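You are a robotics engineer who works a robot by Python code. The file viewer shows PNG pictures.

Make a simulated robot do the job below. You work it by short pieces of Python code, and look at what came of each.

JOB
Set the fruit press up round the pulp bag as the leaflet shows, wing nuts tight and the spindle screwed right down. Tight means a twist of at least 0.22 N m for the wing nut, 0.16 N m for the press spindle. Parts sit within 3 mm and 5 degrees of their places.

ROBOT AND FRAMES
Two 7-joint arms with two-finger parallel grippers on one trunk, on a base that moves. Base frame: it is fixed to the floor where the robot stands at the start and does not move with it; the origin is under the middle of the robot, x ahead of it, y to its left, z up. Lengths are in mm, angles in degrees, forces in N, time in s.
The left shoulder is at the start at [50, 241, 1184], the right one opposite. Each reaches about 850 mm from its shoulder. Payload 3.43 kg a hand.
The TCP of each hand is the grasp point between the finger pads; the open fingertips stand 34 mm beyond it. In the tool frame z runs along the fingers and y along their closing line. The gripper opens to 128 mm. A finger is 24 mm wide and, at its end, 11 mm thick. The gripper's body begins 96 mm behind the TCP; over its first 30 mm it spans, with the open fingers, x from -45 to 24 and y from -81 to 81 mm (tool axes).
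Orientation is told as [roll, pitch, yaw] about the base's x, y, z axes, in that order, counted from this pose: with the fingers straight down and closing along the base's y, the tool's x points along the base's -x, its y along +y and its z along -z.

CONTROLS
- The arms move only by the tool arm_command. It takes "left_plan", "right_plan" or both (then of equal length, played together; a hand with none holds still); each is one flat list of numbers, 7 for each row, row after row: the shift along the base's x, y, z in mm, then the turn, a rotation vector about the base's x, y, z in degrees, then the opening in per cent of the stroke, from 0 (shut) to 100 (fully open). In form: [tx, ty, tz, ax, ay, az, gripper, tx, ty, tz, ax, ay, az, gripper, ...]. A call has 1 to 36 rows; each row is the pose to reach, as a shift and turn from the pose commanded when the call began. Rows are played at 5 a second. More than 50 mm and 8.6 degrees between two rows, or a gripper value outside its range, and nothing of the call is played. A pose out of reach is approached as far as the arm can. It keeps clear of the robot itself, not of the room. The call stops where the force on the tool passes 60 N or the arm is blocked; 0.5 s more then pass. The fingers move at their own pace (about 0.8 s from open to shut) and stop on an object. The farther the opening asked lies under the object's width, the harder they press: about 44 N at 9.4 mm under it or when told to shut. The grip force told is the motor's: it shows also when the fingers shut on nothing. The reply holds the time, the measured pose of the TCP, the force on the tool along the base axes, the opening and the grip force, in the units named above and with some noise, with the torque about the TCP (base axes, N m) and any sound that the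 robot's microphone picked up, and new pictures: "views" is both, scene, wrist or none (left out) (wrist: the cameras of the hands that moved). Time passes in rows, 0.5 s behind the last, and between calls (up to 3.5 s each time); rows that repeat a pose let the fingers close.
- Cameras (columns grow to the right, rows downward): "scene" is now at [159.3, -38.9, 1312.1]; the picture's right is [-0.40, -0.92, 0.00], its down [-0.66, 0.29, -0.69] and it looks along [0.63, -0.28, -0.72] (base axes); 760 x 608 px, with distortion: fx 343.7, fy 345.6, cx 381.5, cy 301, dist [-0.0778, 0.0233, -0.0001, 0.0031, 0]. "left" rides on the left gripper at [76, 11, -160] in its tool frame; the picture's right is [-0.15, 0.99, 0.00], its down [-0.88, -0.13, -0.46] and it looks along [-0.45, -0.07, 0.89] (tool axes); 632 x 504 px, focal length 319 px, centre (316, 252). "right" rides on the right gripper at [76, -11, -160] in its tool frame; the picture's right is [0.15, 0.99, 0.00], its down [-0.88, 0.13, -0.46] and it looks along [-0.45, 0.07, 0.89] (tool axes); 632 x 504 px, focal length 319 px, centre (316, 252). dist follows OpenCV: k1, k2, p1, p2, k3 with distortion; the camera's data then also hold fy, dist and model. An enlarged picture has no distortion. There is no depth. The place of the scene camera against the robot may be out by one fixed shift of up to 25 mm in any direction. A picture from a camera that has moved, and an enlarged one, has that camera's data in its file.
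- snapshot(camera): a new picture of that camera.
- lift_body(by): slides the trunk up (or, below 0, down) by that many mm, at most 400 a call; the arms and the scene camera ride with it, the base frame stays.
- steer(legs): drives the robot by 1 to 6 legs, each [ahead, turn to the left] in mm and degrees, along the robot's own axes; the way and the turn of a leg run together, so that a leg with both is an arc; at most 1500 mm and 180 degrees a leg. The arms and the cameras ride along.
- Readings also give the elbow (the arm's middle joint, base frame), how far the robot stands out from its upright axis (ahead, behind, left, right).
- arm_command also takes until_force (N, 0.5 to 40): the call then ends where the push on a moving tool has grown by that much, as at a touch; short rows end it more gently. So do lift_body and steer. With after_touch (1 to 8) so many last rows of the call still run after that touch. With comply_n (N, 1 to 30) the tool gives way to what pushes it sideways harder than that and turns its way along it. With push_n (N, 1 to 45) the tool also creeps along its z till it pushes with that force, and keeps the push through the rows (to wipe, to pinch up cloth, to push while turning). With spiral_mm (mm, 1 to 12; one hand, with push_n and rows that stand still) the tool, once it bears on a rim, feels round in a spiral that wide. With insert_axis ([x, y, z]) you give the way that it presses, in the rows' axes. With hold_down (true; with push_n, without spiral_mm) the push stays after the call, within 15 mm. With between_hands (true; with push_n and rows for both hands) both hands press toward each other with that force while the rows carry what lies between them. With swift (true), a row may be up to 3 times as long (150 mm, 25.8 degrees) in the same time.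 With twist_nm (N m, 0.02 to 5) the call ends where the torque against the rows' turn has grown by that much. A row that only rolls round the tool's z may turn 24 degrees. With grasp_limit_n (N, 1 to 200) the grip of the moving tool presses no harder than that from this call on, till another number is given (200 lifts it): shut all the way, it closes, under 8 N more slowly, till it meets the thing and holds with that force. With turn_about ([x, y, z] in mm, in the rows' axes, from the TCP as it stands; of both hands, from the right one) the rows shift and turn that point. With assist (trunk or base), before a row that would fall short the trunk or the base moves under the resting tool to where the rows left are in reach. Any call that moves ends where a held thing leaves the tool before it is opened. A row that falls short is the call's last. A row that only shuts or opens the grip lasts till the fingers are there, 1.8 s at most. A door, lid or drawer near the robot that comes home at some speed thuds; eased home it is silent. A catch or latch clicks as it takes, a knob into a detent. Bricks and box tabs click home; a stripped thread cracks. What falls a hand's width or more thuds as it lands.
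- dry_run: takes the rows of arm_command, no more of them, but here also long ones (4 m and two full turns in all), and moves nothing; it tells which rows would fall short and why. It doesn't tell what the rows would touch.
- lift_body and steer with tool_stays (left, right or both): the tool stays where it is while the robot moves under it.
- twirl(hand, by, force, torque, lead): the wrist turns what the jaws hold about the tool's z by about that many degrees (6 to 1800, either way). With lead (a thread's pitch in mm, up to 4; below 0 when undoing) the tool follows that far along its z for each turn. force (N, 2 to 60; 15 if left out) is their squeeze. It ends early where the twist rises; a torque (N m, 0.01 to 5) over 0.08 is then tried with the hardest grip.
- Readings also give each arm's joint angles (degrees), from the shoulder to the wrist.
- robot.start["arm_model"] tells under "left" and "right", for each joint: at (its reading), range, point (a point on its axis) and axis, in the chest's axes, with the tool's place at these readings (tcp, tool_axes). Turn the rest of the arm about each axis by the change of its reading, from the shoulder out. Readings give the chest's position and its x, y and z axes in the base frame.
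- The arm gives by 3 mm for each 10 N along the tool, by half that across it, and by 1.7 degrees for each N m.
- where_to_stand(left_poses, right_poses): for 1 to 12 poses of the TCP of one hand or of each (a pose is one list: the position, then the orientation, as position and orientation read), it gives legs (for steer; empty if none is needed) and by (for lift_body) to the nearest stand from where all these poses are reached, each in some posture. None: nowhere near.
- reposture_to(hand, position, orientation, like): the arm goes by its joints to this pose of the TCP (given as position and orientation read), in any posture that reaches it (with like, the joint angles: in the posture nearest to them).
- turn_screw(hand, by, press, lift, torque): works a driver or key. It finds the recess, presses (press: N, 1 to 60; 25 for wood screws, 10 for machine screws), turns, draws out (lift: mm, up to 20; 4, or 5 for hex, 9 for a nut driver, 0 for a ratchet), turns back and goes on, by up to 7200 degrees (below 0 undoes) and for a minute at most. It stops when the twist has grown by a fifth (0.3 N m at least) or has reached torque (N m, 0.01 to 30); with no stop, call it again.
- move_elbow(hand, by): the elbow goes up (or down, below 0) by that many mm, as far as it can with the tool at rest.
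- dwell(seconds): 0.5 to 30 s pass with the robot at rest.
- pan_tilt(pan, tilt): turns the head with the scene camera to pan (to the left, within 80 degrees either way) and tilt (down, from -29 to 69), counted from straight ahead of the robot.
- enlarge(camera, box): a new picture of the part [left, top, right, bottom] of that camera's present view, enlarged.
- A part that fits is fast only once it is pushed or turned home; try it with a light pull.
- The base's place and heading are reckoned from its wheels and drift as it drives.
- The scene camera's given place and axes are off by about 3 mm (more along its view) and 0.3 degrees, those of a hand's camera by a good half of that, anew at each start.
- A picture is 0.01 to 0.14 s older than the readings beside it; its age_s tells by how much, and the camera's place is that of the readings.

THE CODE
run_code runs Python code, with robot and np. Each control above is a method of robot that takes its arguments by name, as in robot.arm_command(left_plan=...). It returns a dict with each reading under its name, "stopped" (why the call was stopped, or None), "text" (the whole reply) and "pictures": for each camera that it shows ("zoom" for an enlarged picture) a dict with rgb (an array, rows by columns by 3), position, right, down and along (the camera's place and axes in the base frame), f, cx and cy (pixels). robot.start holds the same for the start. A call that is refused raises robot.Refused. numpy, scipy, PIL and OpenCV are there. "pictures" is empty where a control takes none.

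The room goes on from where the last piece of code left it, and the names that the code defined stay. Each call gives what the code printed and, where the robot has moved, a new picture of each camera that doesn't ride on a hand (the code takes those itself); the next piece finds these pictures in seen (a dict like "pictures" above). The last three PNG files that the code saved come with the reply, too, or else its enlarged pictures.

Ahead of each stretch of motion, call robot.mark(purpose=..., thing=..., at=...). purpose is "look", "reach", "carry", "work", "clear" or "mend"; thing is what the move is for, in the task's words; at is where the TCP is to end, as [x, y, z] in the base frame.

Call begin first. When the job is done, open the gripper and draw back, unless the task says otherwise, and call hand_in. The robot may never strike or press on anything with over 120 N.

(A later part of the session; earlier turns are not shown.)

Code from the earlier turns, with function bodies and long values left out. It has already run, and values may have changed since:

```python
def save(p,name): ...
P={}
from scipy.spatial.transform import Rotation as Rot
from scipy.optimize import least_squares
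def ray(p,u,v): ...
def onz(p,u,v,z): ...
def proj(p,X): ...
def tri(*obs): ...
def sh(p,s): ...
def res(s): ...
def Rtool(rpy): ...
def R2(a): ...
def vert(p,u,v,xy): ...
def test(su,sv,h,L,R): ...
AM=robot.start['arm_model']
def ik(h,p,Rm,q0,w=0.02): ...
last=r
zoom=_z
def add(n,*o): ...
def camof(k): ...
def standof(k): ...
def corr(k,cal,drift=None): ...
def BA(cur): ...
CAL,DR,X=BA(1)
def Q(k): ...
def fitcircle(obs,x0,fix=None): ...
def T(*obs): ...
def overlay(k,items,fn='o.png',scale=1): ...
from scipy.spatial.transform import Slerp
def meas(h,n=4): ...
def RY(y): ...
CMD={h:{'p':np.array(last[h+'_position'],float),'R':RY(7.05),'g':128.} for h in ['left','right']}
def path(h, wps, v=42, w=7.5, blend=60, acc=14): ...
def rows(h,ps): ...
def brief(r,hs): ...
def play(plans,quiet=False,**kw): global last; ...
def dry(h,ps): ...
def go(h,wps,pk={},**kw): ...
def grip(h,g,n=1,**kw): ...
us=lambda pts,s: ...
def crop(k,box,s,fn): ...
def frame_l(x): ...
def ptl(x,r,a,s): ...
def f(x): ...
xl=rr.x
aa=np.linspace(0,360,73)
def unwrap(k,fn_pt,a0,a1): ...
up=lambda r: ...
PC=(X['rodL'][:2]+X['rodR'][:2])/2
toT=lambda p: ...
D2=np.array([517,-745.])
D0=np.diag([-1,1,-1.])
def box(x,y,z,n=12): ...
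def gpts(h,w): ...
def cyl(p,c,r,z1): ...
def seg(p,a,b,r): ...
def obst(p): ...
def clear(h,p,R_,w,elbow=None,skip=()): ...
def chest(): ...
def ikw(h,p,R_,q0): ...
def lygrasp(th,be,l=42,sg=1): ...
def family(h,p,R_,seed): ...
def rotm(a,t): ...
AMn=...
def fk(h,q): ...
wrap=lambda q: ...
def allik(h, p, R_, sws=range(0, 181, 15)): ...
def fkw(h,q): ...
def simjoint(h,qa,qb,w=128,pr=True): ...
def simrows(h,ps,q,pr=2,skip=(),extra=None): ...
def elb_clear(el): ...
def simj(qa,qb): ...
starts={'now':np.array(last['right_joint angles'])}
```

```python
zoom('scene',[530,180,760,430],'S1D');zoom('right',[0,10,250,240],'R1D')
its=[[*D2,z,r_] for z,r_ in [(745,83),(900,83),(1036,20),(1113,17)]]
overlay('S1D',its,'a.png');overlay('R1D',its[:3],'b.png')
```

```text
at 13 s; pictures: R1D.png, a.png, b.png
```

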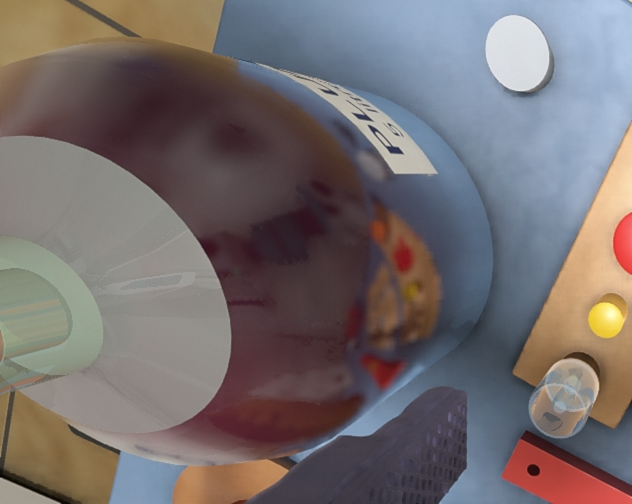

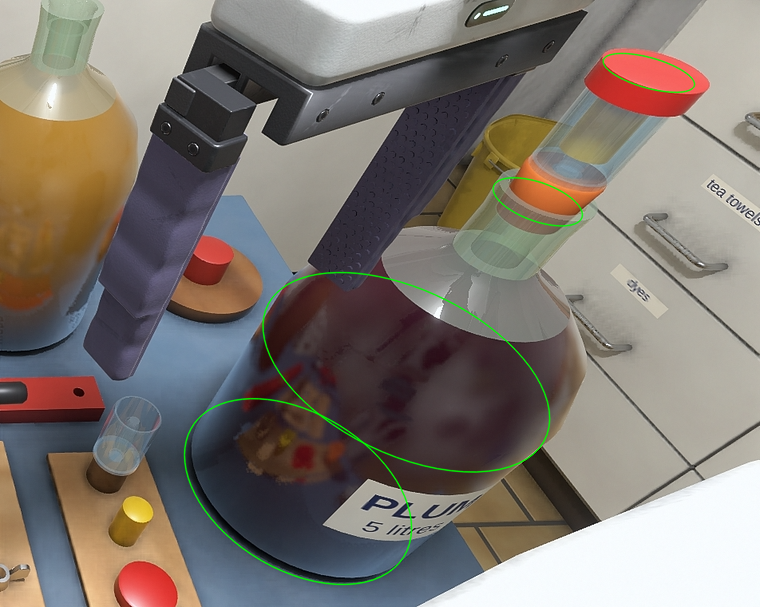

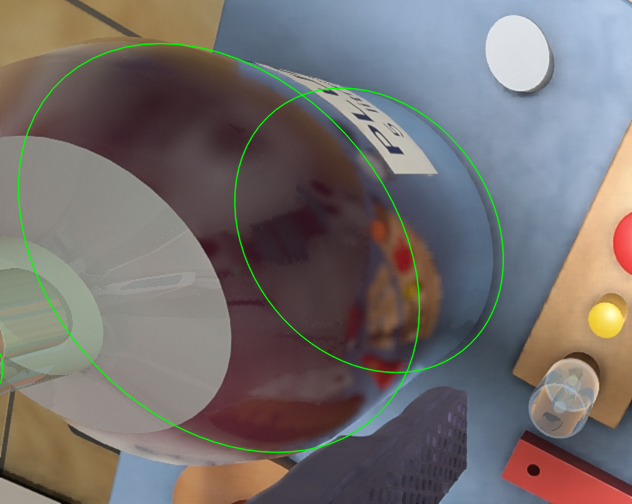

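```python
pg,Rg=lygrasp(44.7,-33,sg=1);zg=(Rg.as_matrix()@D0)[:,2];print(pg,zg,Rg.as_euler('xyz',degrees=True))
qn=np.array(last['right_joint angles'])
for ph,fr in [([620,-270,1170],.6),([630,-260,1150],.7),([600,-300,1150],.5),([650,-240,1180],.7)]:
    Rh=Slerp([0,1],Rot.concatenate([CMD['right']['R'],Rg]))(fr)
    for sw,q,el,m in allik('right',np.array(ph,float),Rh,[55,65,75]):
        if q[0]>0 and q[4]>60: print(ph,fr,sw,q.round(),el.round(),simj(qn,q))
# how does the robot's own solver choose? compare with left arm
q=np.array([123.0, 5.6, -97.1, 73.6, -57.5, 96.0, -112.3])
for s_ in np.linspace(0,1,12): q,e,el=ikw('left',np.array([609,-211,1158])*(1-s_)+s_*np.array([745,69,905]),RY(7+35*s_),q)
print(q.round(),'actual [96.0, 24.8, -113.8, 53.9, -72.6, 76.2, -119.3]')
```

```text
[ 724.05 -148.76  853.62] [ 0.07  0.92 -0.38] [ 61.68 -36.15  13.2 ]
[620, -270, 1170] 0.6 55 [ 151.   40. -136.  110.  155.  -44.   19.] [ 404. -652. 1394.] (74, -1, 43, 40)
[620, -270, 1170] 0.6 65 [ 143.   45. -125.  110.  142.  -48.   29.] [ 423. -670. 1361.] (43, 0, 47, 42)
[620, -270, 1170] 0.6 75 [ 132.   49. -111.  110.  132.  -54.   37.] [ 442. -681. 1326.] (21, 0, 47, 42)
[630, -260, 1150] 0.7 55 [ 147.   41. -139.  111.  162.  -35.    6.] [ 416. -657. 1380.] (84, -3, 40, 38)
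[630, -260, 1150] 0.7 65 [ 139.   47. -128.  111.  146.  -39.   18.] [ 431. -676. 1346.] (48, -2, 43, 41)
[630, -260, 1150] 0.7 75 [ 128.   51. -114.  111.  134.  -44.   28.] [ 446. -688. 1309.] (19, -1, 44, 40)
[600, -300, 1150] 0.5 55 [ 155.   42. -139.  114.  148.  -47.   27.] [ 389. -662. 1395.] (74, -2, 50, 46)
[600, -300, 1150] 0.5 65 [ 146.   47. -127.  114.  138.  -53.   36.] [ 409. -681. 1362.] (44, -1, 54, 50)
[600, -300, 1150] 0.5 75 [ 135.   52. -113.  114.  128.  -59.   43.] [ 429. -693. 1326.] (20, 0, 55, 51)
[650, -240, 1180] 0.7 55 [ 145.   37. -134.  103.  162.  -40.    9.] [ 429. -637. 1386.] (75, -1, 32, 30)
[650, -240, 1180] 0.7 65 [ 137.   42. -123.  103.  148.  -43.   20.] [ 445. -654. 1354.] (43, 0, 36, 30)
[650, -240, 1180] 0.7 75 [ 127.   46. -110.  103.  136.  -48.   28.] [ 461. -665. 1320.] (23, 0, 34, 29)
[  96.   25. -115.   54.  -72.   76. -119.] actual [96.0, 24.8, -113.8, 53.9, -72.6, 76.2, -119.3]
at 13 s; pictures: none, as the robot has not moved
```

```python
ph=np.array([610,-285,1160.]);Rh=Slerp([0,1],Rot.concatenate([CMD['right']['R'],Rg]))(.55)
qh_=[q for sw,q,el,m in allik('right',ph,Rh,[72]) if q[0]>0 and q[4]>60][0];print(qh_,simj(qn,qh_))
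def simrows(h,ps,q,pr=2,skip=(),extra=None):
    for i,(p,R_,g) in enumerate(ps):
        q,e,el=ikw(h,p,R_,q)
        if i%pr==0 or i==len(ps)-1: print(i,p.round(),q.round(),round(e),el.round(),elb_clear(el),clear(h,p,R_,g,el,skip)[:2],extra(p,R_) if extra else '')
    return q
def pathfrom(h,start,wps,**k):
    old=CMD[h];CMD[h]={'p':np.array(start[0],float),'R':RY(start[1]),'g':start[2]}
    try: return path(h,wps,**k)
    finally: CMD[h]=old
ps=pathfrom('right',(ph,Rh,40),[(pg-52*zg+[0,0,130],Rg,40),(pg-52*zg,Rg,40),(pg,Rg,40)],blend=[60,0])
q=simrows('right',ps,qh_)
cb,d_,upv,sd=frame_l(xl)
cin=Rg.inv().apply(cb-pg);din=Rg.inv().apply(d_)
bp=np.vstack([ptl(xl,65,np.arange(0,360,15.),s_) for s_ in (-55,-20,20,55)]);bpin=Rg.inv().apply(bp-pg)
def bclear(p,R_):
    o=obst(p+R_.apply(bpin));return sorted((round(float(v.min())),k) for k,v in o.items())[0]
def align(a,b):
    c=np.cross(a,b);return Rot.from_rotvec(c/np.linalg.norm(c)*np.arctan2(np.linalg.norm(c),np.dot(a,b)))
for ey in [120,-60]:
    Rf=RY(ey)*align(d_,[0,0,1.])*Rg;pf=np.r_[PC,786+55]-Rf.apply(cin);print(ey,pf,Rf.as_euler('xyz',degrees=True),np.degrees((Rf*Rg.inv()).magnitude()))
    ps=pathfrom('right',(pg,Rg,10),[(pg+[0,0,150],Rg,10),(pf+[0,0,210],Rf,10),(pf,Rf,10)],blend=40)
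    simrows('right',ps,q,pr=3,extra=bclear)
```

```text
[ 137.09   49.29 -116.43  112.1   132.73  -54.27   37.79] (25, 0, 51, 47)
0 [ 615. -281. 1153.] [ 135.   49. -117.  112.  132.  -52.   36.] 0 [ 433. -685. 1332.] 164 [(146, 'fing', 'rodR'), (174, 'fore', 'D2')] 
2 [ 647. -256. 1108.] [ 123.   50. -115.  110.  131.  -40.   25.] 0 [ 461. -682. 1294.] 122 [(123, 'fing', 'rodR'), (132, 'fore', 'D2')] 
4 [ 690. -221. 1047.] [  99.   47. -105.  100.  138.  -31.    1.] 0 [ 497. -666. 1215.] 48 [(58, 'fore', 'D2'), (116, 'fing', 'rodL')] 
6 [ 718. -198.  974.] [ 76.  41. -91.  86. 146. -33. -25.] 0 [ 510. -640. 1126.] 16 [(26, 'fore', 'D2'), (71, 'cam', 'rodR')] 
8 [ 720. -197.  892.] [ 65.  37. -88.  77. 147. -34. -37.] 0 [ 505. -620. 1075.] 36 [(28, 'cam', 'spindle'), (46, 'fore', 'D2')] 
10 [ 723. -158.  857.] [ 61.  28. -87.  69. 147. -33. -40.] 0 [ 512. -580. 1051.] 43 [(47, 'fing', 'tray'), (48, 'cam', 'spindle')] 
11 [ 724. -149.  854.] [ 61.  27. -87.  67. 147. -33. -40.] 0 [ 513. -571. 1048.] 47 [(46, 'cam', 'rodR'), (46, 'fing', 'tray')] 
120 [ 560.8  -231.93  889.29] [  0.    33.   135.48] 138.59037789072914
0 [ 724. -149.  863.] [ 62.  27. -88.  69. 147. -32. -39.] 0 [ 515. -575. 1054.] 49 [(46, 'cam', 'rodR'), (52, 'fing', 'tray')] (11, 'table')
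3 [ 724. -149.  964.] [ 76.  33. -93.  81. 146. -29. -24.] 0 [ 530. -599. 1121.] 56 [(47, 'cam', 'rodR'), (66, 'fore', 'D2')] (70, 'tray')
6 [ 704. -159. 1013.] [ 91.  33. -99.  83. 140. -40. -18.] 0 [ 538. -597. 1186.] 77 [(63, 'fing', 'rodL'), (86, 'fore', 'D2')] (64, 'rodL')
9 [ 680. -171. 1029.] [ 101.   28. -103.   82.  134.  -54.  -20.] 0 [ 542. -574. 1234.] 124 [(68, 'fing', 'rodL'), (133, 'fore', 'D2')] (41, 'rodL')
12 [ 654. -184. 1045.] [ 109.   22. -106.   82.  129.  -67.  -24.] 0 [ 539. -543. 1278.] 175 [(80, 'fing', 'rodL'), (123, 'fing', 'rodR')] (13, 'rodL')
15 [ 628. -197. 1060.] [ 117.   15. -108.   84.  124.  -77.  -28.] 0 [ 529. -510. 1317.] 226 [(99, 'fing', 'rodL'), (102, 'fing', 'rodR')] (38, 'rodL')
18 [ 603. -211. 1075.] [ 124.    8. -109.   88.  120.  -85.  -32.] 0 [ 512. -476. 1351.] 274 [(94, 'fing', 'rodR'), (122, 'fing', 'rodL')] (47, 'rodL')
21 [ 579. -223. 1086.] [ 130.    2. -109.   95.  114.  -90.  -36.] 0 [ 490. -443. 1378.] 317 [(100, 'fing', 'rodR'), (146, 'fing', 'rodL')] (33, 'rodL')
24 [ 561. -232. 1041.] [ 129.   -4. -113.  104.  107.  -88.  -33.] 0 [ 486. -410. 1373.] 339 [(57, 'fing', 'rodR'), (136, 'fing', 'rodL')] (27, 'rodL')
27 [ 561. -232.  922.] [ 117.  -12. -124.  103.   97.  -78.  -23.] 0 [ 510. -370. 1311.] 336 [(20, 'fing', 'rodR'), (69, 'body', 'rodL')] (16, 'tray')
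29 [ 561. -232.  889.] [ 113.  -14. -127.  102.   94.  -76.  -21.] 0 [ 515. -359. 1290.] 336 [(20, 'fing', 'rodR'), (51, 'fing', 'tray')] (-17, 'tray')
-60 [ 652.01 -153.31  889.29] [  0.    33.   -44.52] 104.47751218592992
0 [ 724. -149.  863.] [ 62.  27. -88.  69. 147. -32. -39.] 0 [ 515. -575. 1054.] 49 [(46, 'cam', 'rodR'), (52, 'fing', 'tray')] (11, 'table')
3 [ 724. -149.  965.] [ 77.  33. -93.  81. 146. -29. -24.] 0 [ 530. -600. 1122.] 56 [(47, 'cam', 'rodR'), (66, 'fore', 'D2')] (71, 'tray')
6 [ 711. -150. 1017.] [  97.   32. -109.   89.  146.  -26.    5.] 0 [ 536. -598. 1214.] 93 [(74, 'fing', 'rodL'), (81, 'cam', 'rodR')] (59, 'rodL')
9 [ 698. -150. 1038.] [ 113.   25. -122.   88.  151.  -32.   31.] 0 [ 530. -564. 1290.] 169 [(73, 'fing', 'rodL'), (115, 'body', 'rodR')] (41, 'rodL')
12 [ 683. -151. 1059.] [ 121.   17. -127.   82.  158.  -46.   51.] 0 [ 521. -524. 1331.] 226 [(78, 'fing', 'rodL'), (142, 'body', 'rodR')] (25, 'rodL')
15 [ 668. -152. 1077.] [ 122.   10. -128.   70.  163.  -64.   69.] 0 [ 520. -485. 1338.] 258 [(93, 'fing', 'rodL'), (165, 'fing', 'rodR')] (15, 'rodL')
18 [ 658. -153. 1081.] [ 115.    4. -124.   54.  163.  -83.   86.] 0 [ 533. -449. 1308.] 267 [(94, 'fing', 'rodL'), (159, 'fing', 'rodR')] (30, 'rodL')
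21 [ 652. -153.  960.] [ 105.    4. -128.   60.  159.  -70.   82.] 0 [ 550. -452. 1256.] 240 [(20, 'fing', 'rodL'), (89, 'body', 'rodR')] (27, 'rodL')
24 [ 652. -153.  889.] [  97.    3. -130.   56.  158.  -65.   78.] 0 [ 556. -442. 1213.] 232 [(20, 'fing', 'rodL'), (51, 'fing', 'tray')] (-17, 'tray')
at 13 s; pictures: none, as the robot has not moved
```

```python
robot.mark(purpose='mend',thing='basket',at=[float(x) for x in pg])
r=robot.reposture_to(hand='right',position=[float(x) for x in ph],orientation=[float(x) for x in Rh.as_euler('xyz',degrees=True)],like=[float(x) for x in qh_]);last=r;brief(r,['right'])
CMD['right']={'p':ph.copy(),'R':Rh,'g':128.}
def fclear(p,R_,w=36):
    v=p+gpts('right',w)['fing'][0]@(R_.as_matrix()@D0).T-cb;s_=v@d_;rad=np.linalg.norm(v-np.outer(s_,d_),axis=1)
    return round(float(np.hypot(np.maximum(np.abs(s_)-55,0),np.maximum(np.abs(rad-61)-4,0)).min()))
wps=[(pg-8*zg+[0,0,150],Rg,36),(pg-46*zg+[0,0,35],Rg,36),(pg-48*zg,Rg,36)]
ps=path('right',wps,blend=[50,15]);simrows('right',ps,np.array(r['right_joint angles']),pr=1,extra=fclear);print(dry('right',ps))
```

```text
right p [611.4, -284.2, 1160.6] o [32.6, -19.1, 15.5] F [0.5, 1.0, 0.4] M [-0.01, 0.02, 0.03] w 128.2 gf 0.1 
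   q [133.2, 50.2, -111.2, 111.9, 129.6, -56.6, 40.4] elb [435.0, -689.2, 1322.3]
   t: 18.3 | robot x, y, heading: [170.3, -248.7, 7.4] | chest position: [170.0, -248.5, 1184.7] | stopped: None
0 [ 614. -280. 1154.] [ 132.   50. -111.  112.  129.  -55.   39.] 0 [ 440. -686. 1320.] 151 [(134, 'fing', 'rodR'), (161, 'fore', 'D2')] 287
1 [ 625. -268. 1140.] [ 128.   50. -111.  112.  128.  -50.   36.] 0 [ 449. -683. 1311.] 140 [(124, 'fing', 'rodR'), (150, 'fore', 'D2')] 266
2 [ 642. -248. 1117.] [ 121.   49. -111.  110.  127.  -43.   31.] 0 [ 465. -677. 1293.] 121 [(118, 'fing', 'rodR'), (131, 'fore', 'D2')] 233
3 [ 661. -227. 1091.] [ 113.   47. -109.  107.  128.  -36.   24.] 0 [ 484. -668. 1267.] 97 [(107, 'fore', 'D2'), (125, 'fing', 'rodR')] 197
4 [ 680. -206. 1065.] [ 104.   45. -105.  102.  130.  -32.   14.] 0 [ 502. -656. 1234.] 70 [(79, 'fore', 'D2'), (119, 'fing', 'rodL')] 161
5 [ 699. -184. 1040.] [ 93.  41. -99.  96. 133. -30.   3.] 0 [ 516. -640. 1194.] 46 [(55, 'fore', 'D2'), (93, 'fing', 'rodL')] 130
6 [ 715. -168. 1009.] [ 81.  38. -91.  88. 138. -31. -12.] 0 [ 522. -625. 1143.] 34 [(43, 'fore', 'D2'), (67, 'cam', 'rodR')] 99
7 [ 722. -169.  972.] [ 74.  36. -88.  84. 139. -32. -20.] 0 [ 519. -617. 1113.] 38 [(48, 'fore', 'D2'), (55, 'cam', 'rodR')] 62
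8 [ 722. -181.  936.] [ 68.  37. -86.  81. 140. -33. -26.] 0 [ 511. -619. 1091.] 36 [(46, 'fore', 'D2'), (59, 'cam', 'rodR')] 25
9 [ 721. -191.  903.] [ 64.  36. -84.  78. 141. -35. -31.] 0 [ 504. -619. 1071.] 37 [(39, 'cam', 'spindle'), (47, 'fore', 'D2')] 3
10 [ 721. -192.  881.] [ 61.  35. -83.  75. 142. -35. -35.] 0 [ 500. -614. 1058.] 28 [(25, 'cam', 'spindle'), (46, 'fore', 'D2')] 1
11 [ 721. -193.  872.] [ 60.  34. -83.  74. 142. -36. -36.] 0 [ 499. -611. 1053.] 25 [(21, 'cam', 'spindle'), (43, 'fore', 'D2')] 9
every row is in reach
at 18 s; pictures: scene
```

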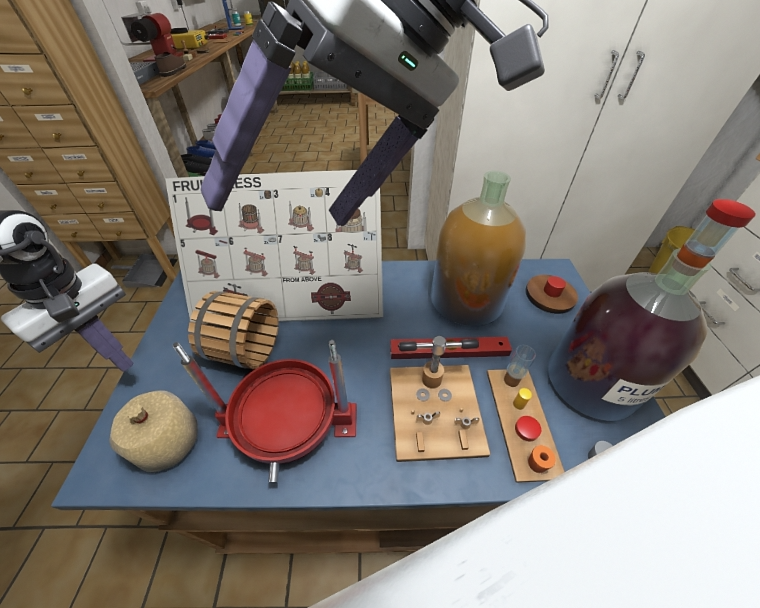

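```python
for a_,b_ in [(62,0),(30,27),(0,52)]:
    pre=pg-a_*zg+b_*d_
    wps=[(pg-8*zg+[0,0,160],Rg,36),(pre+[0,0,55],Rg,36),(pre,Rg,36)]
    ps=path('right',wps,blend=[50,15]);q=np.array(last['right_joint angles'])
    for p,R_,g in ps[:6]: q,e,el=ikw('right',p,R_,q)
    simrows('right',ps[6:],q,pr=1,extra=fclear);print()
zoom('scene',[505,255,600,323],'S1q')
P['R1h']=robot.snapshot(camera='right')['pictures']['right'];overlay('R1h',[ptl(xl,64,aa,s_) for s_ in (-55,55)]+[X['rodL'],X['rodR']],'a.png',1.5)
```

```text
0 [ 717. -169. 1011.] [ 79.  38. -90.  87. 139. -32. -14.] 0 [ 521. -625. 1138.] 33 [(42, 'fore', 'D2'), (69, 'cam', 'rodR')] 101
1 [ 722. -181.  975.] [ 74.  38. -88.  85. 140. -33. -20.] 0 [ 515. -626. 1115.] 29 [(39, 'fore', 'D2'), (62, 'cam', 'rodR')] 64
2 [ 720. -200.  942.] [ 69.  40. -86.  83. 141. -35. -26.] 0 [ 505. -634. 1096.] 21 [(31, 'fore', 'D2'), (67, 'cam', 'spindle')] 35
3 [ 720. -206.  908.] [ 64.  39. -84.  80. 142. -35. -32.] 0 [ 499. -631. 1076.] 26 [(36, 'cam', 'spindle'), (36, 'fore', 'D2')] 13
4 [ 720. -206.  886.] [ 61.  37. -83.  77. 143. -36. -35.] 0 [ 497. -625. 1063.] 27 [(20, 'cam', 'spindle'), (42, 'fore', 'D2')] 10
5 [ 720. -206.  877.] [ 60.  37. -83.  76. 143. -36. -36.] 0 [ 496. -622. 1058.] 24 [(14, 'cam', 'spindle'), (42, 'fore', 'D2')] 11

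0 [ 717. -168. 1005.] [ 79.  38. -89.  87. 139. -32. -15.] 0 [ 521. -624. 1134.] 33 [(42, 'fore', 'D2'), (64, 'cam', 'rodR')] 95
1 [ 716. -178.  967.] [ 73.  38. -88.  86. 139. -32. -20.] 0 [ 514. -627. 1111.] 28 [(38, 'fore', 'D2'), (55, 'cam', 'rodR')] 57
2 [ 711. -195.  932.] [ 68.  40. -86.  85. 140. -33. -26.] 0 [ 503. -634. 1090.] 22 [(32, 'fore', 'D2'), (57, 'cam', 'spindle')] 29
3 [ 709. -200.  897.] [ 63.  39. -84.  81. 141. -33. -32.] 0 [ 496. -630. 1069.] 26 [(25, 'cam', 'spindle'), (36, 'fore', 'D2')] 10
4 [ 709. -200.  874.] [ 60.  37. -83.  78. 142. -34. -36.] 0 [ 493. -624. 1056.] 21 [(10, 'cam', 'spindle'), (39, 'fore', 'D2')] 11
5 [ 709. -200.  865.] [ 58.  36. -83.  77. 142. -35. -37.] 0 [ 492. -621. 1050.] 18 [(6, 'cam', 'spindle'), (34, 'fing', 'tray')] 17

0 [ 716. -167.  999.] [ 78.  38. -89.  87. 139. -31. -15.] 0 [ 521. -622. 1130.] 34 [(43, 'fore', 'D2'), (59, 'cam', 'rodR')] 89
1 [ 710. -176.  960.] [ 72.  38. -88.  86. 139. -31. -21.] 0 [ 513. -627. 1107.] 28 [(38, 'fore', 'D2'), (48, 'cam', 'rodR')] 52
2 [ 702. -189.  922.] [ 66.  39. -86.  86. 140. -31. -27.] 0 [ 501. -634. 1085.] 23 [(33, 'fore', 'D2'), (49, 'cam', 'spindle')] 24
3 [ 699. -194.  886.] [ 61.  38. -85.  82. 141. -32. -32.] 0 [ 494. -630. 1063.] 26 [(18, 'cam', 'spindle'), (32, 'body', 'rodR')] 10
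4 [ 699. -194.  863.] [ 58.  37. -83.  79. 141. -32. -36.] 0 [ 490. -623. 1049.] 16 [(6, 'cam', 'spindle'), (26, 'fing', 'tray')] 13
5 [ 699. -194.  854.] [ 57.  36. -83.  78. 142. -33. -38.] 0 [ 489. -620. 1043.] 13 [(4, 'cam', 'spindle'), (20, 'fing', 'tray')] 17
at 18 s; pictures: S1q.png, a.png
```

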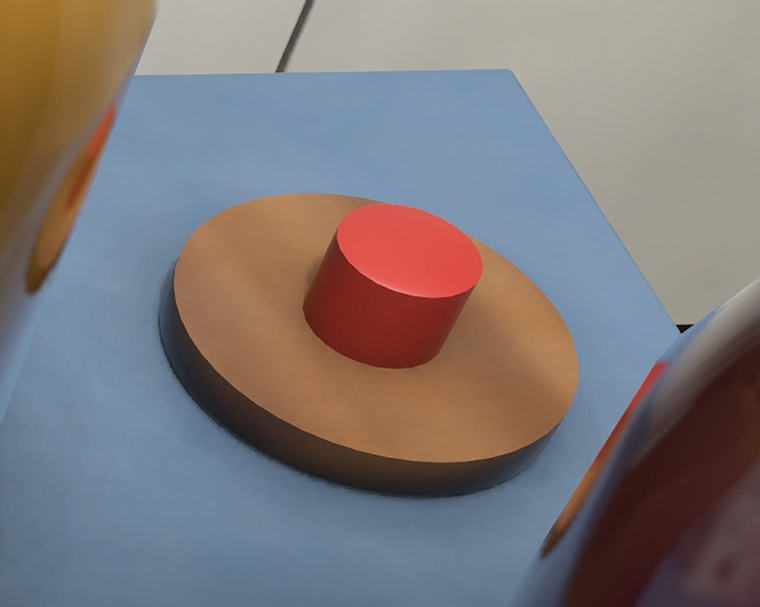

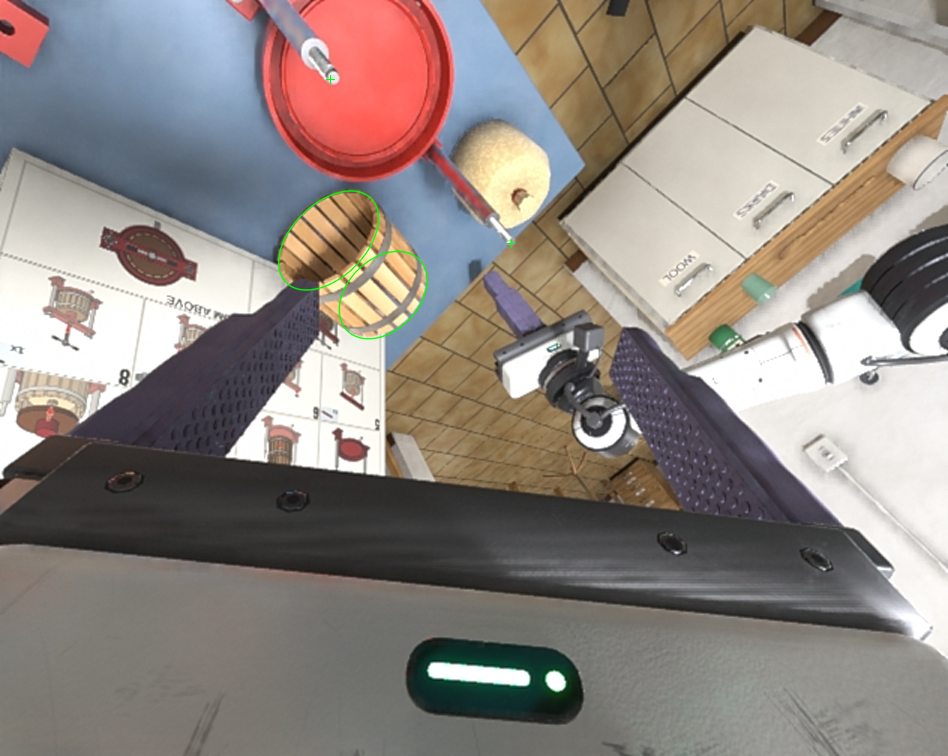

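```python
ng=(Rg.as_matrix()@D0)[:,1];tg_=-np.sin(np.radians(44.7))*upv+np.cos(np.radians(44.7))*sd
pre=pg-60*zg-12*tg_-3*ng;print(pre,clear('right',pre,Rg,36),[fclear(pre*(1-s_)+pg*s_,Rg) for s_ in np.linspace(0,1,8)])
r=go('right',[(pg-12*zg+[0,0,170],Rg,36),(pre+[0,0,30],Rg,36)],pk=dict(blend=50,v=35),views='wrist')
print(elb_clear(np.array(r['right_elbow'])))
P['R1i']=r['pictures']['right'];overlay('R1i',[ptl(xl,64,aa,s_) for s_ in (-55,55)]+[ptl(xl,61,np.array(44.7),55)],'a.png',1.5)
zoom('scene',[180,170,600,420],'b')
```

```text
[ 729.05 -209.21  882.91] [(22, 'cam', 'spindle'), (61, 'body', 'rodR'), (61, 'fing', 'tray')] [9, 5, 8, 6, 8, 6, 7, 8]
right p [730.3, -208.9, 914.0] o [61.5, -36.2, 13.3] F [0.2, 0.1, -1.3] M [-0.01, 0.0, -0.01] w 35.5 gf 0.1 
   q [63.9, 38.1, -81.7, 77.8, 140.1, -38.0, -30.3] elb [502.1, -629.3, 1073.0]
   t: 21.1 | right joints allow a turn about the tool's z of: [210.0, -150.0] | robot x, y, heading: [170.3, -248.7, 7.4] | chest position: [170.1, -248.6, 1184.5] | stopped: None
27
at 21 s; pictures: scene, a.png, b.png
```

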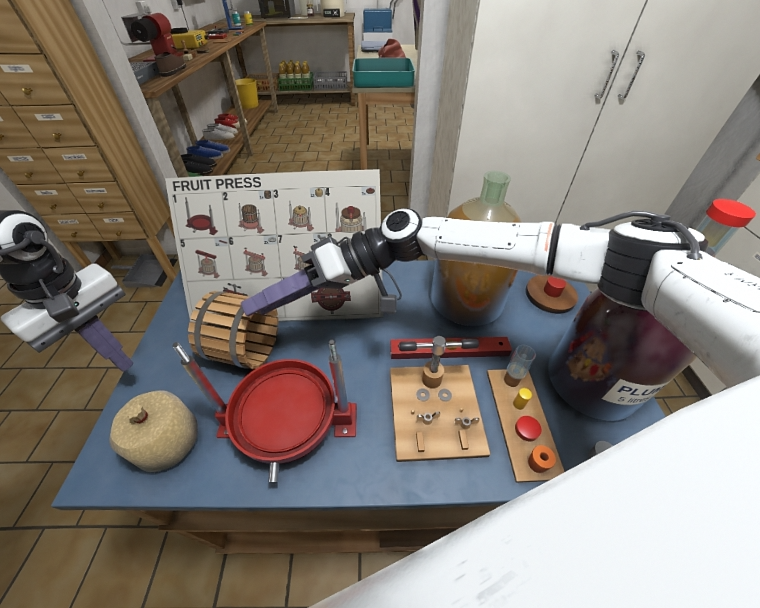

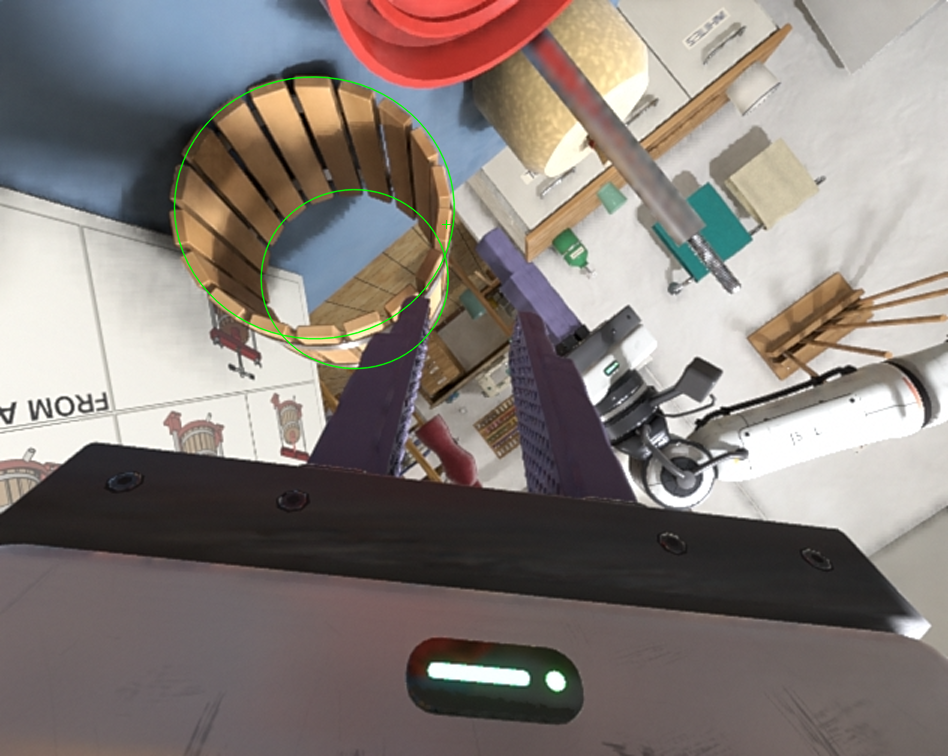

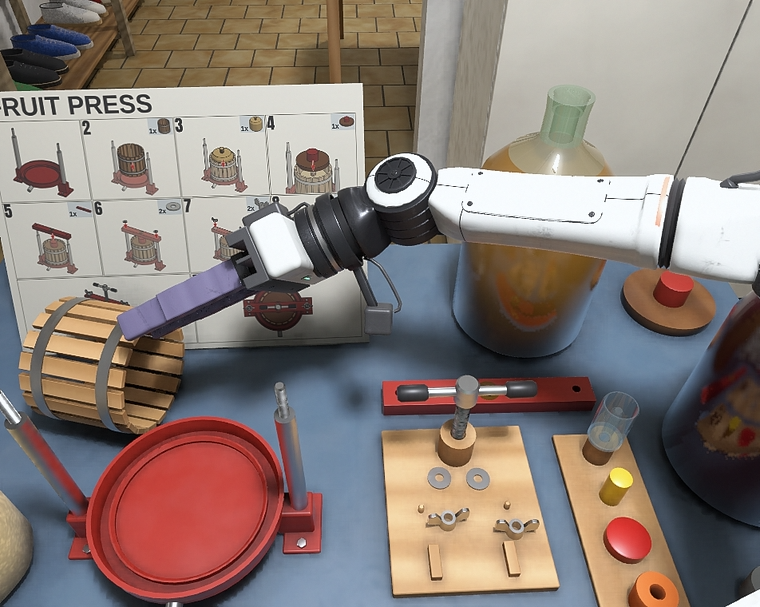

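```python
pg2=pg-np.array([1.2,.4,1.0])+0.5*ng
r=go('right',[(pre,Rg,36),(pg2,Rg,36)],pk=dict(blend=12,v=16),views='wrist')
P['R1j']=r['pictures']['right'];overlay('R1j',[ptl(xl,64,aa,s_) for s_ in (-55,55)]+[ptl(xl,61,np.array(44.7),55)],'a.png',1.5)
zoom('scene',[160,265,320,393],'b')
```

```text
right p [721.0, -150.0, 854.3] o [61.3, -36.2, 13.5] F [-0.8, 0.1, 0.0] M [0.01, 0.03, 0.0] w 35.5 gf 0.1 
   q [58.4, 27.0, -81.8, 68.6, 138.9, -34.0, -35.1] elb [506.4, -572.6, 1034.4]
   t: 22.9 | right joints allow a turn about the tool's z of: [220.0, -150.0] | robot x, y, heading: [170.3, -248.7, 7.4] | chest position: [170.1, -248.6, 1185.3] | stopped: None
at 23 s; pictures: scene, a.png, b.png
```

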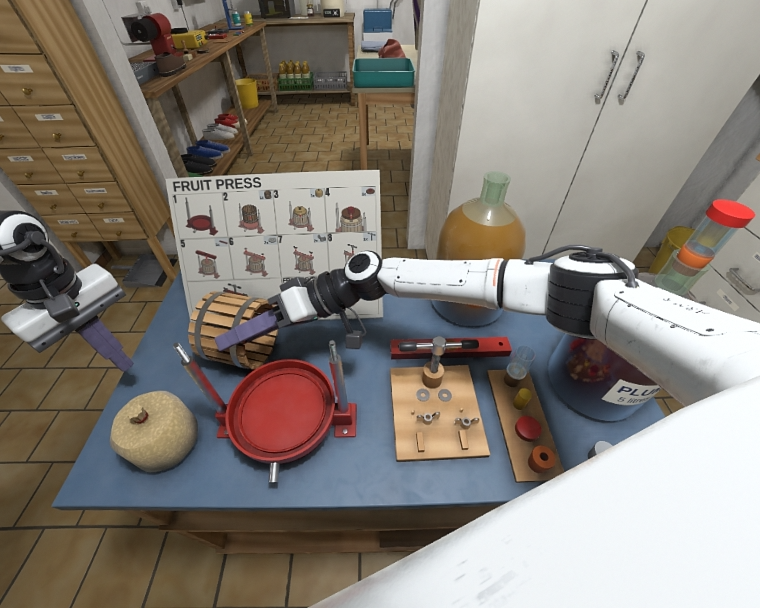

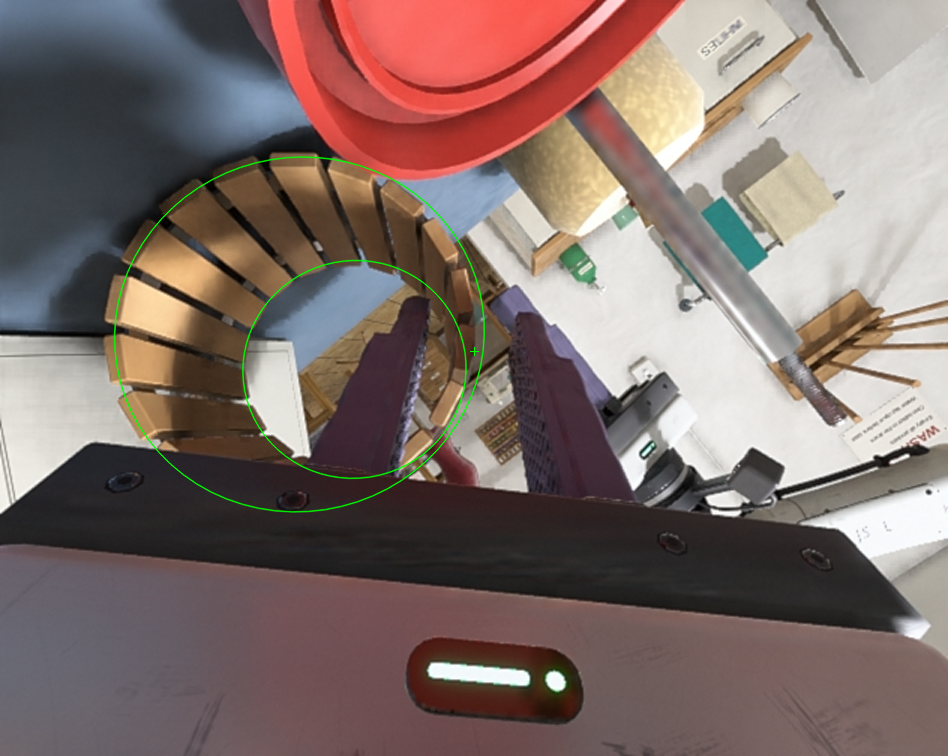

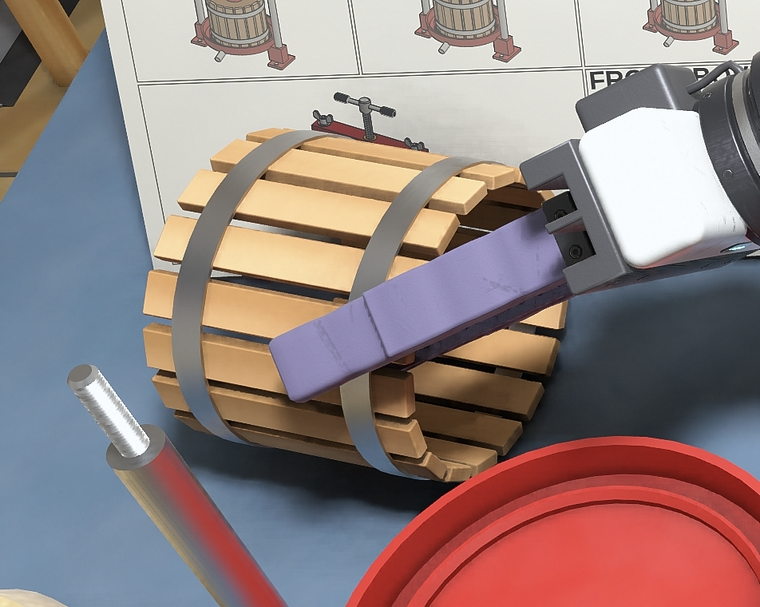

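```python
ends=us([(464,352),(461,294),(440,244),(402,201),(354,170),(296,159),(238,169),(184,198),(142,244),(116,298),(114,359),(135,416),(448,405)],1.5)
angs=[44.7+20*i for i in range(12)]+[24.7]
qj=Q('R1j')
def f(x):
    xx=xl.copy();xx[:3]+=x[:3];return np.r_[np.ravel([proj(qj,ptl(xx,61,np.array(a+x[3]),55))-e for a,e in zip(angs,ends)]),x[:3]*.05]
rr=least_squares(f,np.zeros(4));print(rr.x,np.abs(rr.fun).max())
err=pg+rr.x[:3]-np.array(last['right_position']);print(err,err@ng)
pg3=CMD['right']['p']+ng*(err@ng)
r=play({'right':[((CMD['right']['p']+pg3)/2,Rg,30),(pg3,Rg,24),(pg3,Rg,19)]},grasp_limit_n=22)
r=grip('right',0,2,views='wrist')
P['R1k']=r['pictures']['right'];overlay('R1k',[],'a.png',1.5)
zoom('scene',[160,265,320,393],'b')
```

```text
[ 1.95 -1.11 -2.72 -0.79] 1.8839883441861076
[ 4.99  0.13 -3.4 ] -5.440376073935517
right p [724.6, -149.0, 850.3] o [61.4, -36.3, 13.5] F [0.0, -0.2, -0.2] M [-0.03, -0.02, 0.01] w 20.4 gf 0.1 
   q [57.8, 26.2, -81.0, 66.6, 139.1, -35.2, -36.3] elb [507.4, -567.7, 1035.5]
   t: 24.2 | right joints allow a turn about the tool's z of: [220.0, -150.0] | robot x, y, heading: [170.3, -248.7, 7.4] | chest position: [170.1, -248.5, 1185.3] | stopped: None
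right p [726.8, -150.0, 852.3] o [61.3, -36.4, 13.2] F [2.1, -1.0, 2.9] M [-0.12, -0.27, 0.0] w 11.9 gf 19.1 
   q [57.9, 26.3, -81.0, 66.9, 139.0, -34.9, -36.1] elb [509.7, -571.8, 1034.2]
   t: 25.5 | right joints allow a turn about the tool's z of: [220.0, -150.0] | robot x, y, heading: [170.3, -248.7, 7.4] | chest position: [170.0, -248.6, 1185.3] | stopped: None
at 26 s; pictures: scene, a.png, b.png
```

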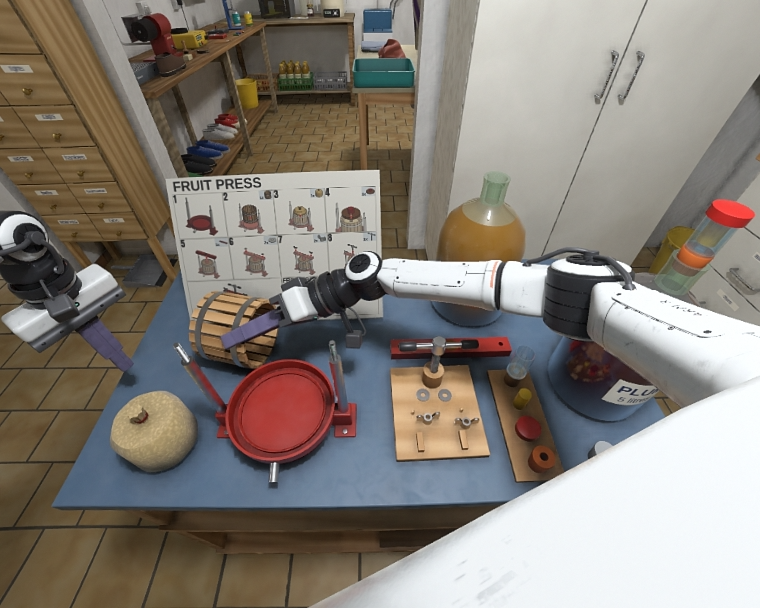

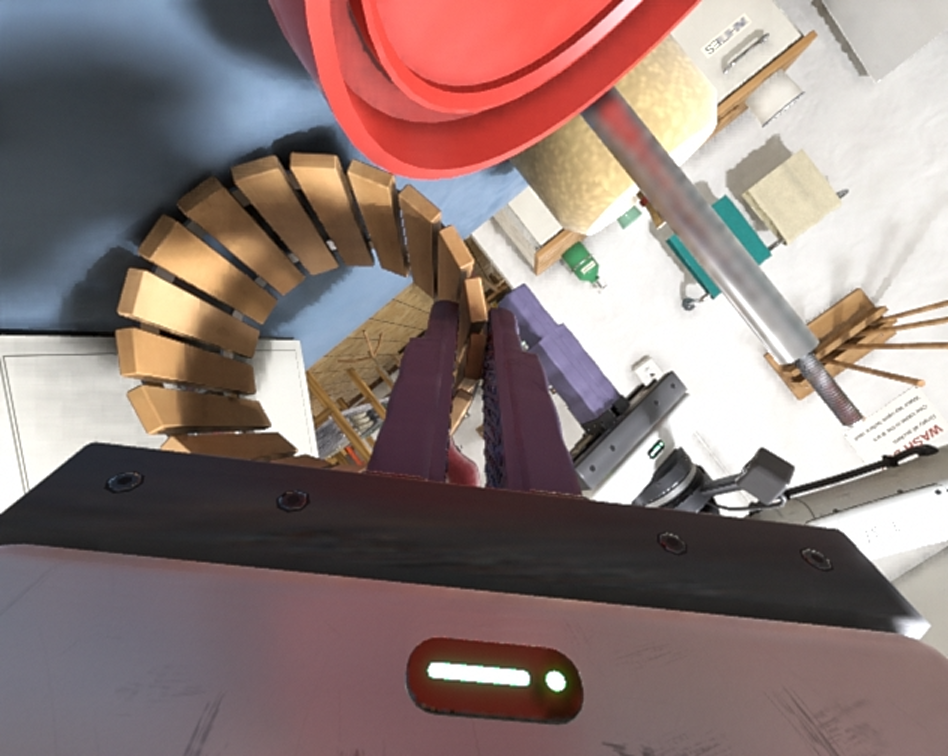

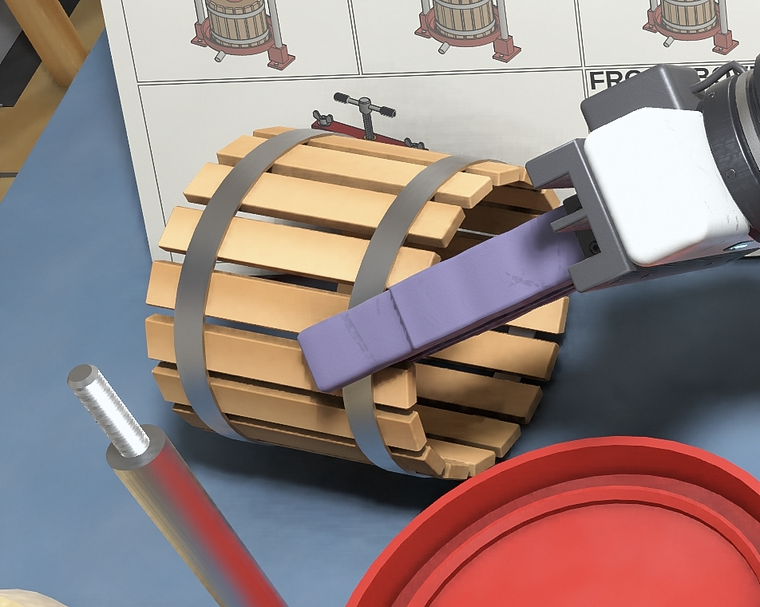

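```python
robot.mark(purpose='mend',thing='basket',at=[561,-232,1090])
r=go('right',[(CMD['right']['p']+[0,0,45],Rg,0)],pk=dict(v=18),grasp_limit_n=40,views='wrist')
P['R1l']=r['pictures']['right'];overlay('R1l',[],'a.png',1.5)
ey=112
Rf=RY(ey)*align(d_,[0,0,1.])*Rg;pf=np.r_[PC,786+55]-Rf.apply(cin)
wps=[(pg+[0,0,190],Slerp([0,1],Rot.concatenate([Rg,Rf]))(.04),0),(pf+[0,0,225],Rf,0),(pf+[0,0,195],Rf,0)]
ps=path('right',wps,blend=40);simrows('right',ps,np.array(r['right_joint angles']),pr=2,extra=bclear);print(dry('right',ps))
```

```text
right p [725.8, -150.9, 893.6] o [61.6, -35.9, 13.2] F [0.6, -0.6, -2.3] M [-0.08, 0.18, 0.03] w 11.1 gf 43.8 
   q [63.1, 29.5, -83.4, 73.2, 138.2, -33.4, -28.8] elb [515.8, -584.2, 1059.9]
   t: 26.9 | right joints allow a turn about the tool's z of: [210.0, -150.0] | robot x, y, heading: [170.3, -248.7, 7.4] | chest position: [170.4, -248.5, 1185.1] | stopped: None
0 [ 726. -151.  904.] [ 64.  30. -84.  74. 138. -33. -28.] 0 [ 517. -587. 1067.] 49 [(49, 'cam', 'rodR'), (67, 'fore', 'D2')] (31, 'tray')
2 [ 725. -150.  965.] [ 74.  32. -87.  80. 136. -34. -18.] 0 [ 528. -597. 1110.] 58 [(53, 'cam', 'rodR'), (68, 'fore', 'D2')] (72, 'tray')
4 [ 715. -153. 1039.] [ 85.  34. -90.  85. 134. -38.  -9.] 0 [ 534. -606. 1163.] 60 [(68, 'fore', 'D2'), (88, 'fing', 'rodL')] (73, 'rodL')
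6 [ 701. -159. 1052.] [ 93.  31. -92.  82. 131. -51. -10.] 0 [ 541. -588. 1198.] 92 [(87, 'fing', 'rodL'), (100, 'fore', 'D2')] (68, 'rodL')
8 [ 683. -167. 1061.] [ 99.  27. -94.  80. 128. -61. -13.] 0 [ 545. -569. 1229.] 125 [(89, 'fing', 'rodL'), (133, 'fore', 'D2')] (49, 'rodL')
10 [ 663. -176. 1069.] [105.  23. -96.  79. 126. -71. -16.] 0 [ 544. -548. 1258.] 160 [(97, 'fing', 'rodL'), (149, 'fing', 'rodR')] (29, 'rodL')
12 [ 644. -185. 1077.] [110.  18. -98.  79. 123. -79. -19.] 0 [ 541. -523. 1284.] 195 [(105, 'fing', 'rodL'), (133, 'fing', 'rodR')] (33, 'rodL')
14 [ 624. -194. 1086.] [ 114.   13. -100.   80.  120.  -86.  -22.] 0 [ 534. -499. 1309.] 229 [(116, 'fing', 'rodL'), (121, 'fing', 'rodR')] (54, 'rodL')
16 [ 605. -203. 1094.] [ 119.    8. -101.   83.  118.  -92.  -25.] 0 [ 524. -474. 1331.] 261 [(117, 'fing', 'rodR'), (131, 'fing', 'rodL')] (66, 'rodL')
18 [ 585. -212. 1102.] [ 123.    4. -102.   87.  115.  -97.  -28.] 0 [ 511. -450. 1350.] 292 [(119, 'fing', 'rodR'), (149, 'fing', 'rodL')] (57, 'rodL')
20 [ 570. -219. 1106.] [ 126.   -1. -103.   91.  112. -101.  -32.] 0 [ 497. -426. 1364.] 320 [(121, 'fing', 'rodR'), (163, 'fing', 'rodL')] (48, 'rodL')
22 [ 556. -225. 1094.] [ 127.   -3. -104.   96.  110. -102.  -31.] 0 [ 492. -414. 1367.] 332 [(108, 'fing', 'rodR'), (166, 'fing', 'rodL')] (40, 'rodL')
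23 [ 556. -225. 1084.] [ 126.   -4. -105.   97.  109. -101.  -30.] 0 [ 494. -412. 1363.] 330 [(100, 'fing', 'rodR'), (160, 'fing', 'rodL')] (34, 'rodL')
every row is in reach
at 27 s; pictures: scene, a.png
```

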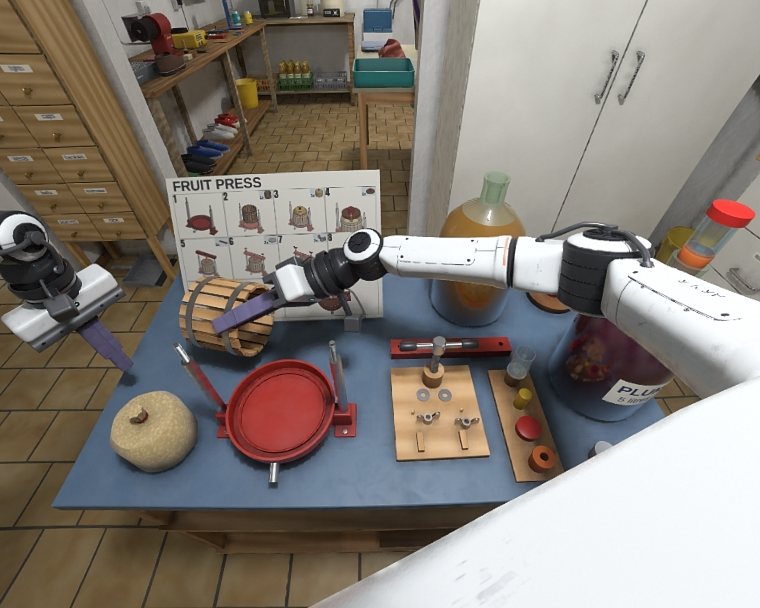

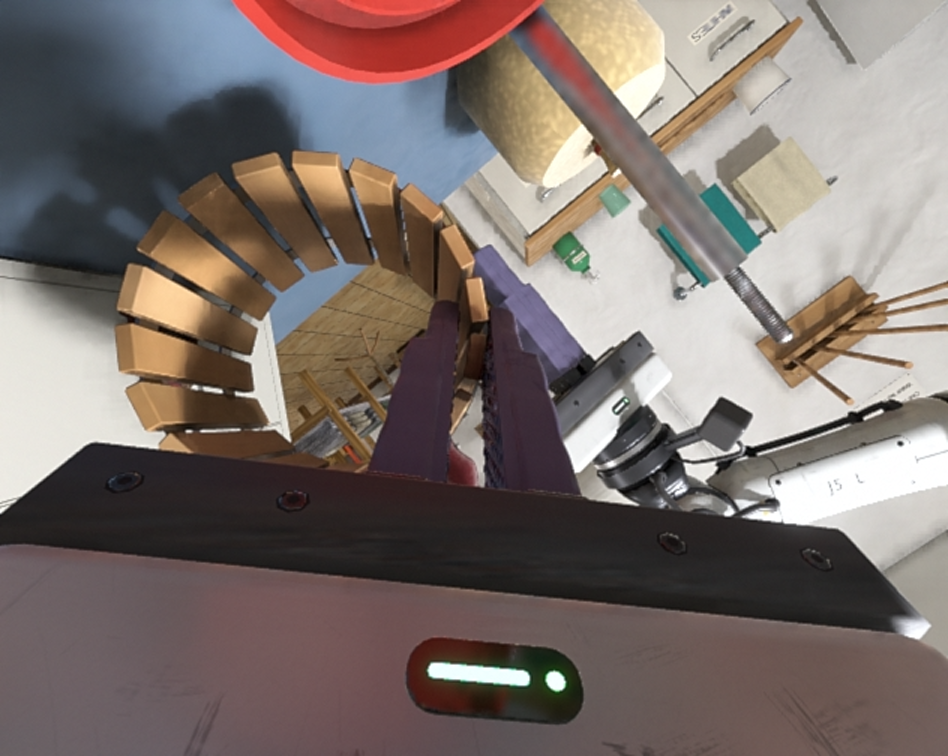

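```python
def handpts(h):
    c=CMD[h];Rm=c['R'].as_matrix()@D0;return [(c['p']+v@Rm.T,r_) for v,r_ in gpts(h,c['g']).values()]
from scipy.spatial import cKDTree
mn=min(cKDTree(v).query(p+R_.apply(bpin))[0].min()-r_ for v,r_ in handpts('left') for p,R_,g in ps);print('to left hand',mn)
assert mn>20
wps=[(pg+[0,0,190],Slerp([0,1],Rot.concatenate([Rg,Rf]))(.04),0),(pf+[0,0,225],Rf,0),(pf+[0,0,60],Rf,0)]
r=go('right',wps,pk=dict(blend=[40,25],v=38,w=7),views='wrist')
P['R1m']=r['pictures']['right'];overlay('R1m',[],'a.png',1.5)
zoom('scene',[160,270,370,492],'S1m');zoom('right',[60,80,350,330],'R1n')
```

```text
to left hand 46.678441516932786
right p [556.2, -226.5, 946.8] o [0.2, 33.1, 127.7] F [-0.3, 0.0, -3.4] M [-0.11, 0.15, 0.01] w 11.1 gf 43.8 
   q [113.9, -9.6, -117.2, 99.1, 99.4, -88.4, -20.4] elb [517.4, -380.1, 1297.9]
   t: 33.0 | right joints allow a turn about the tool's z of: [140.0, -150.0] | robot x, y, heading: [170.3, -248.8, 7.4] | chest position: [170.3, -248.5, 1185.2] | stopped: None
at 33 s; pictures: scene, a.png, S1m.png, R1n.png
```

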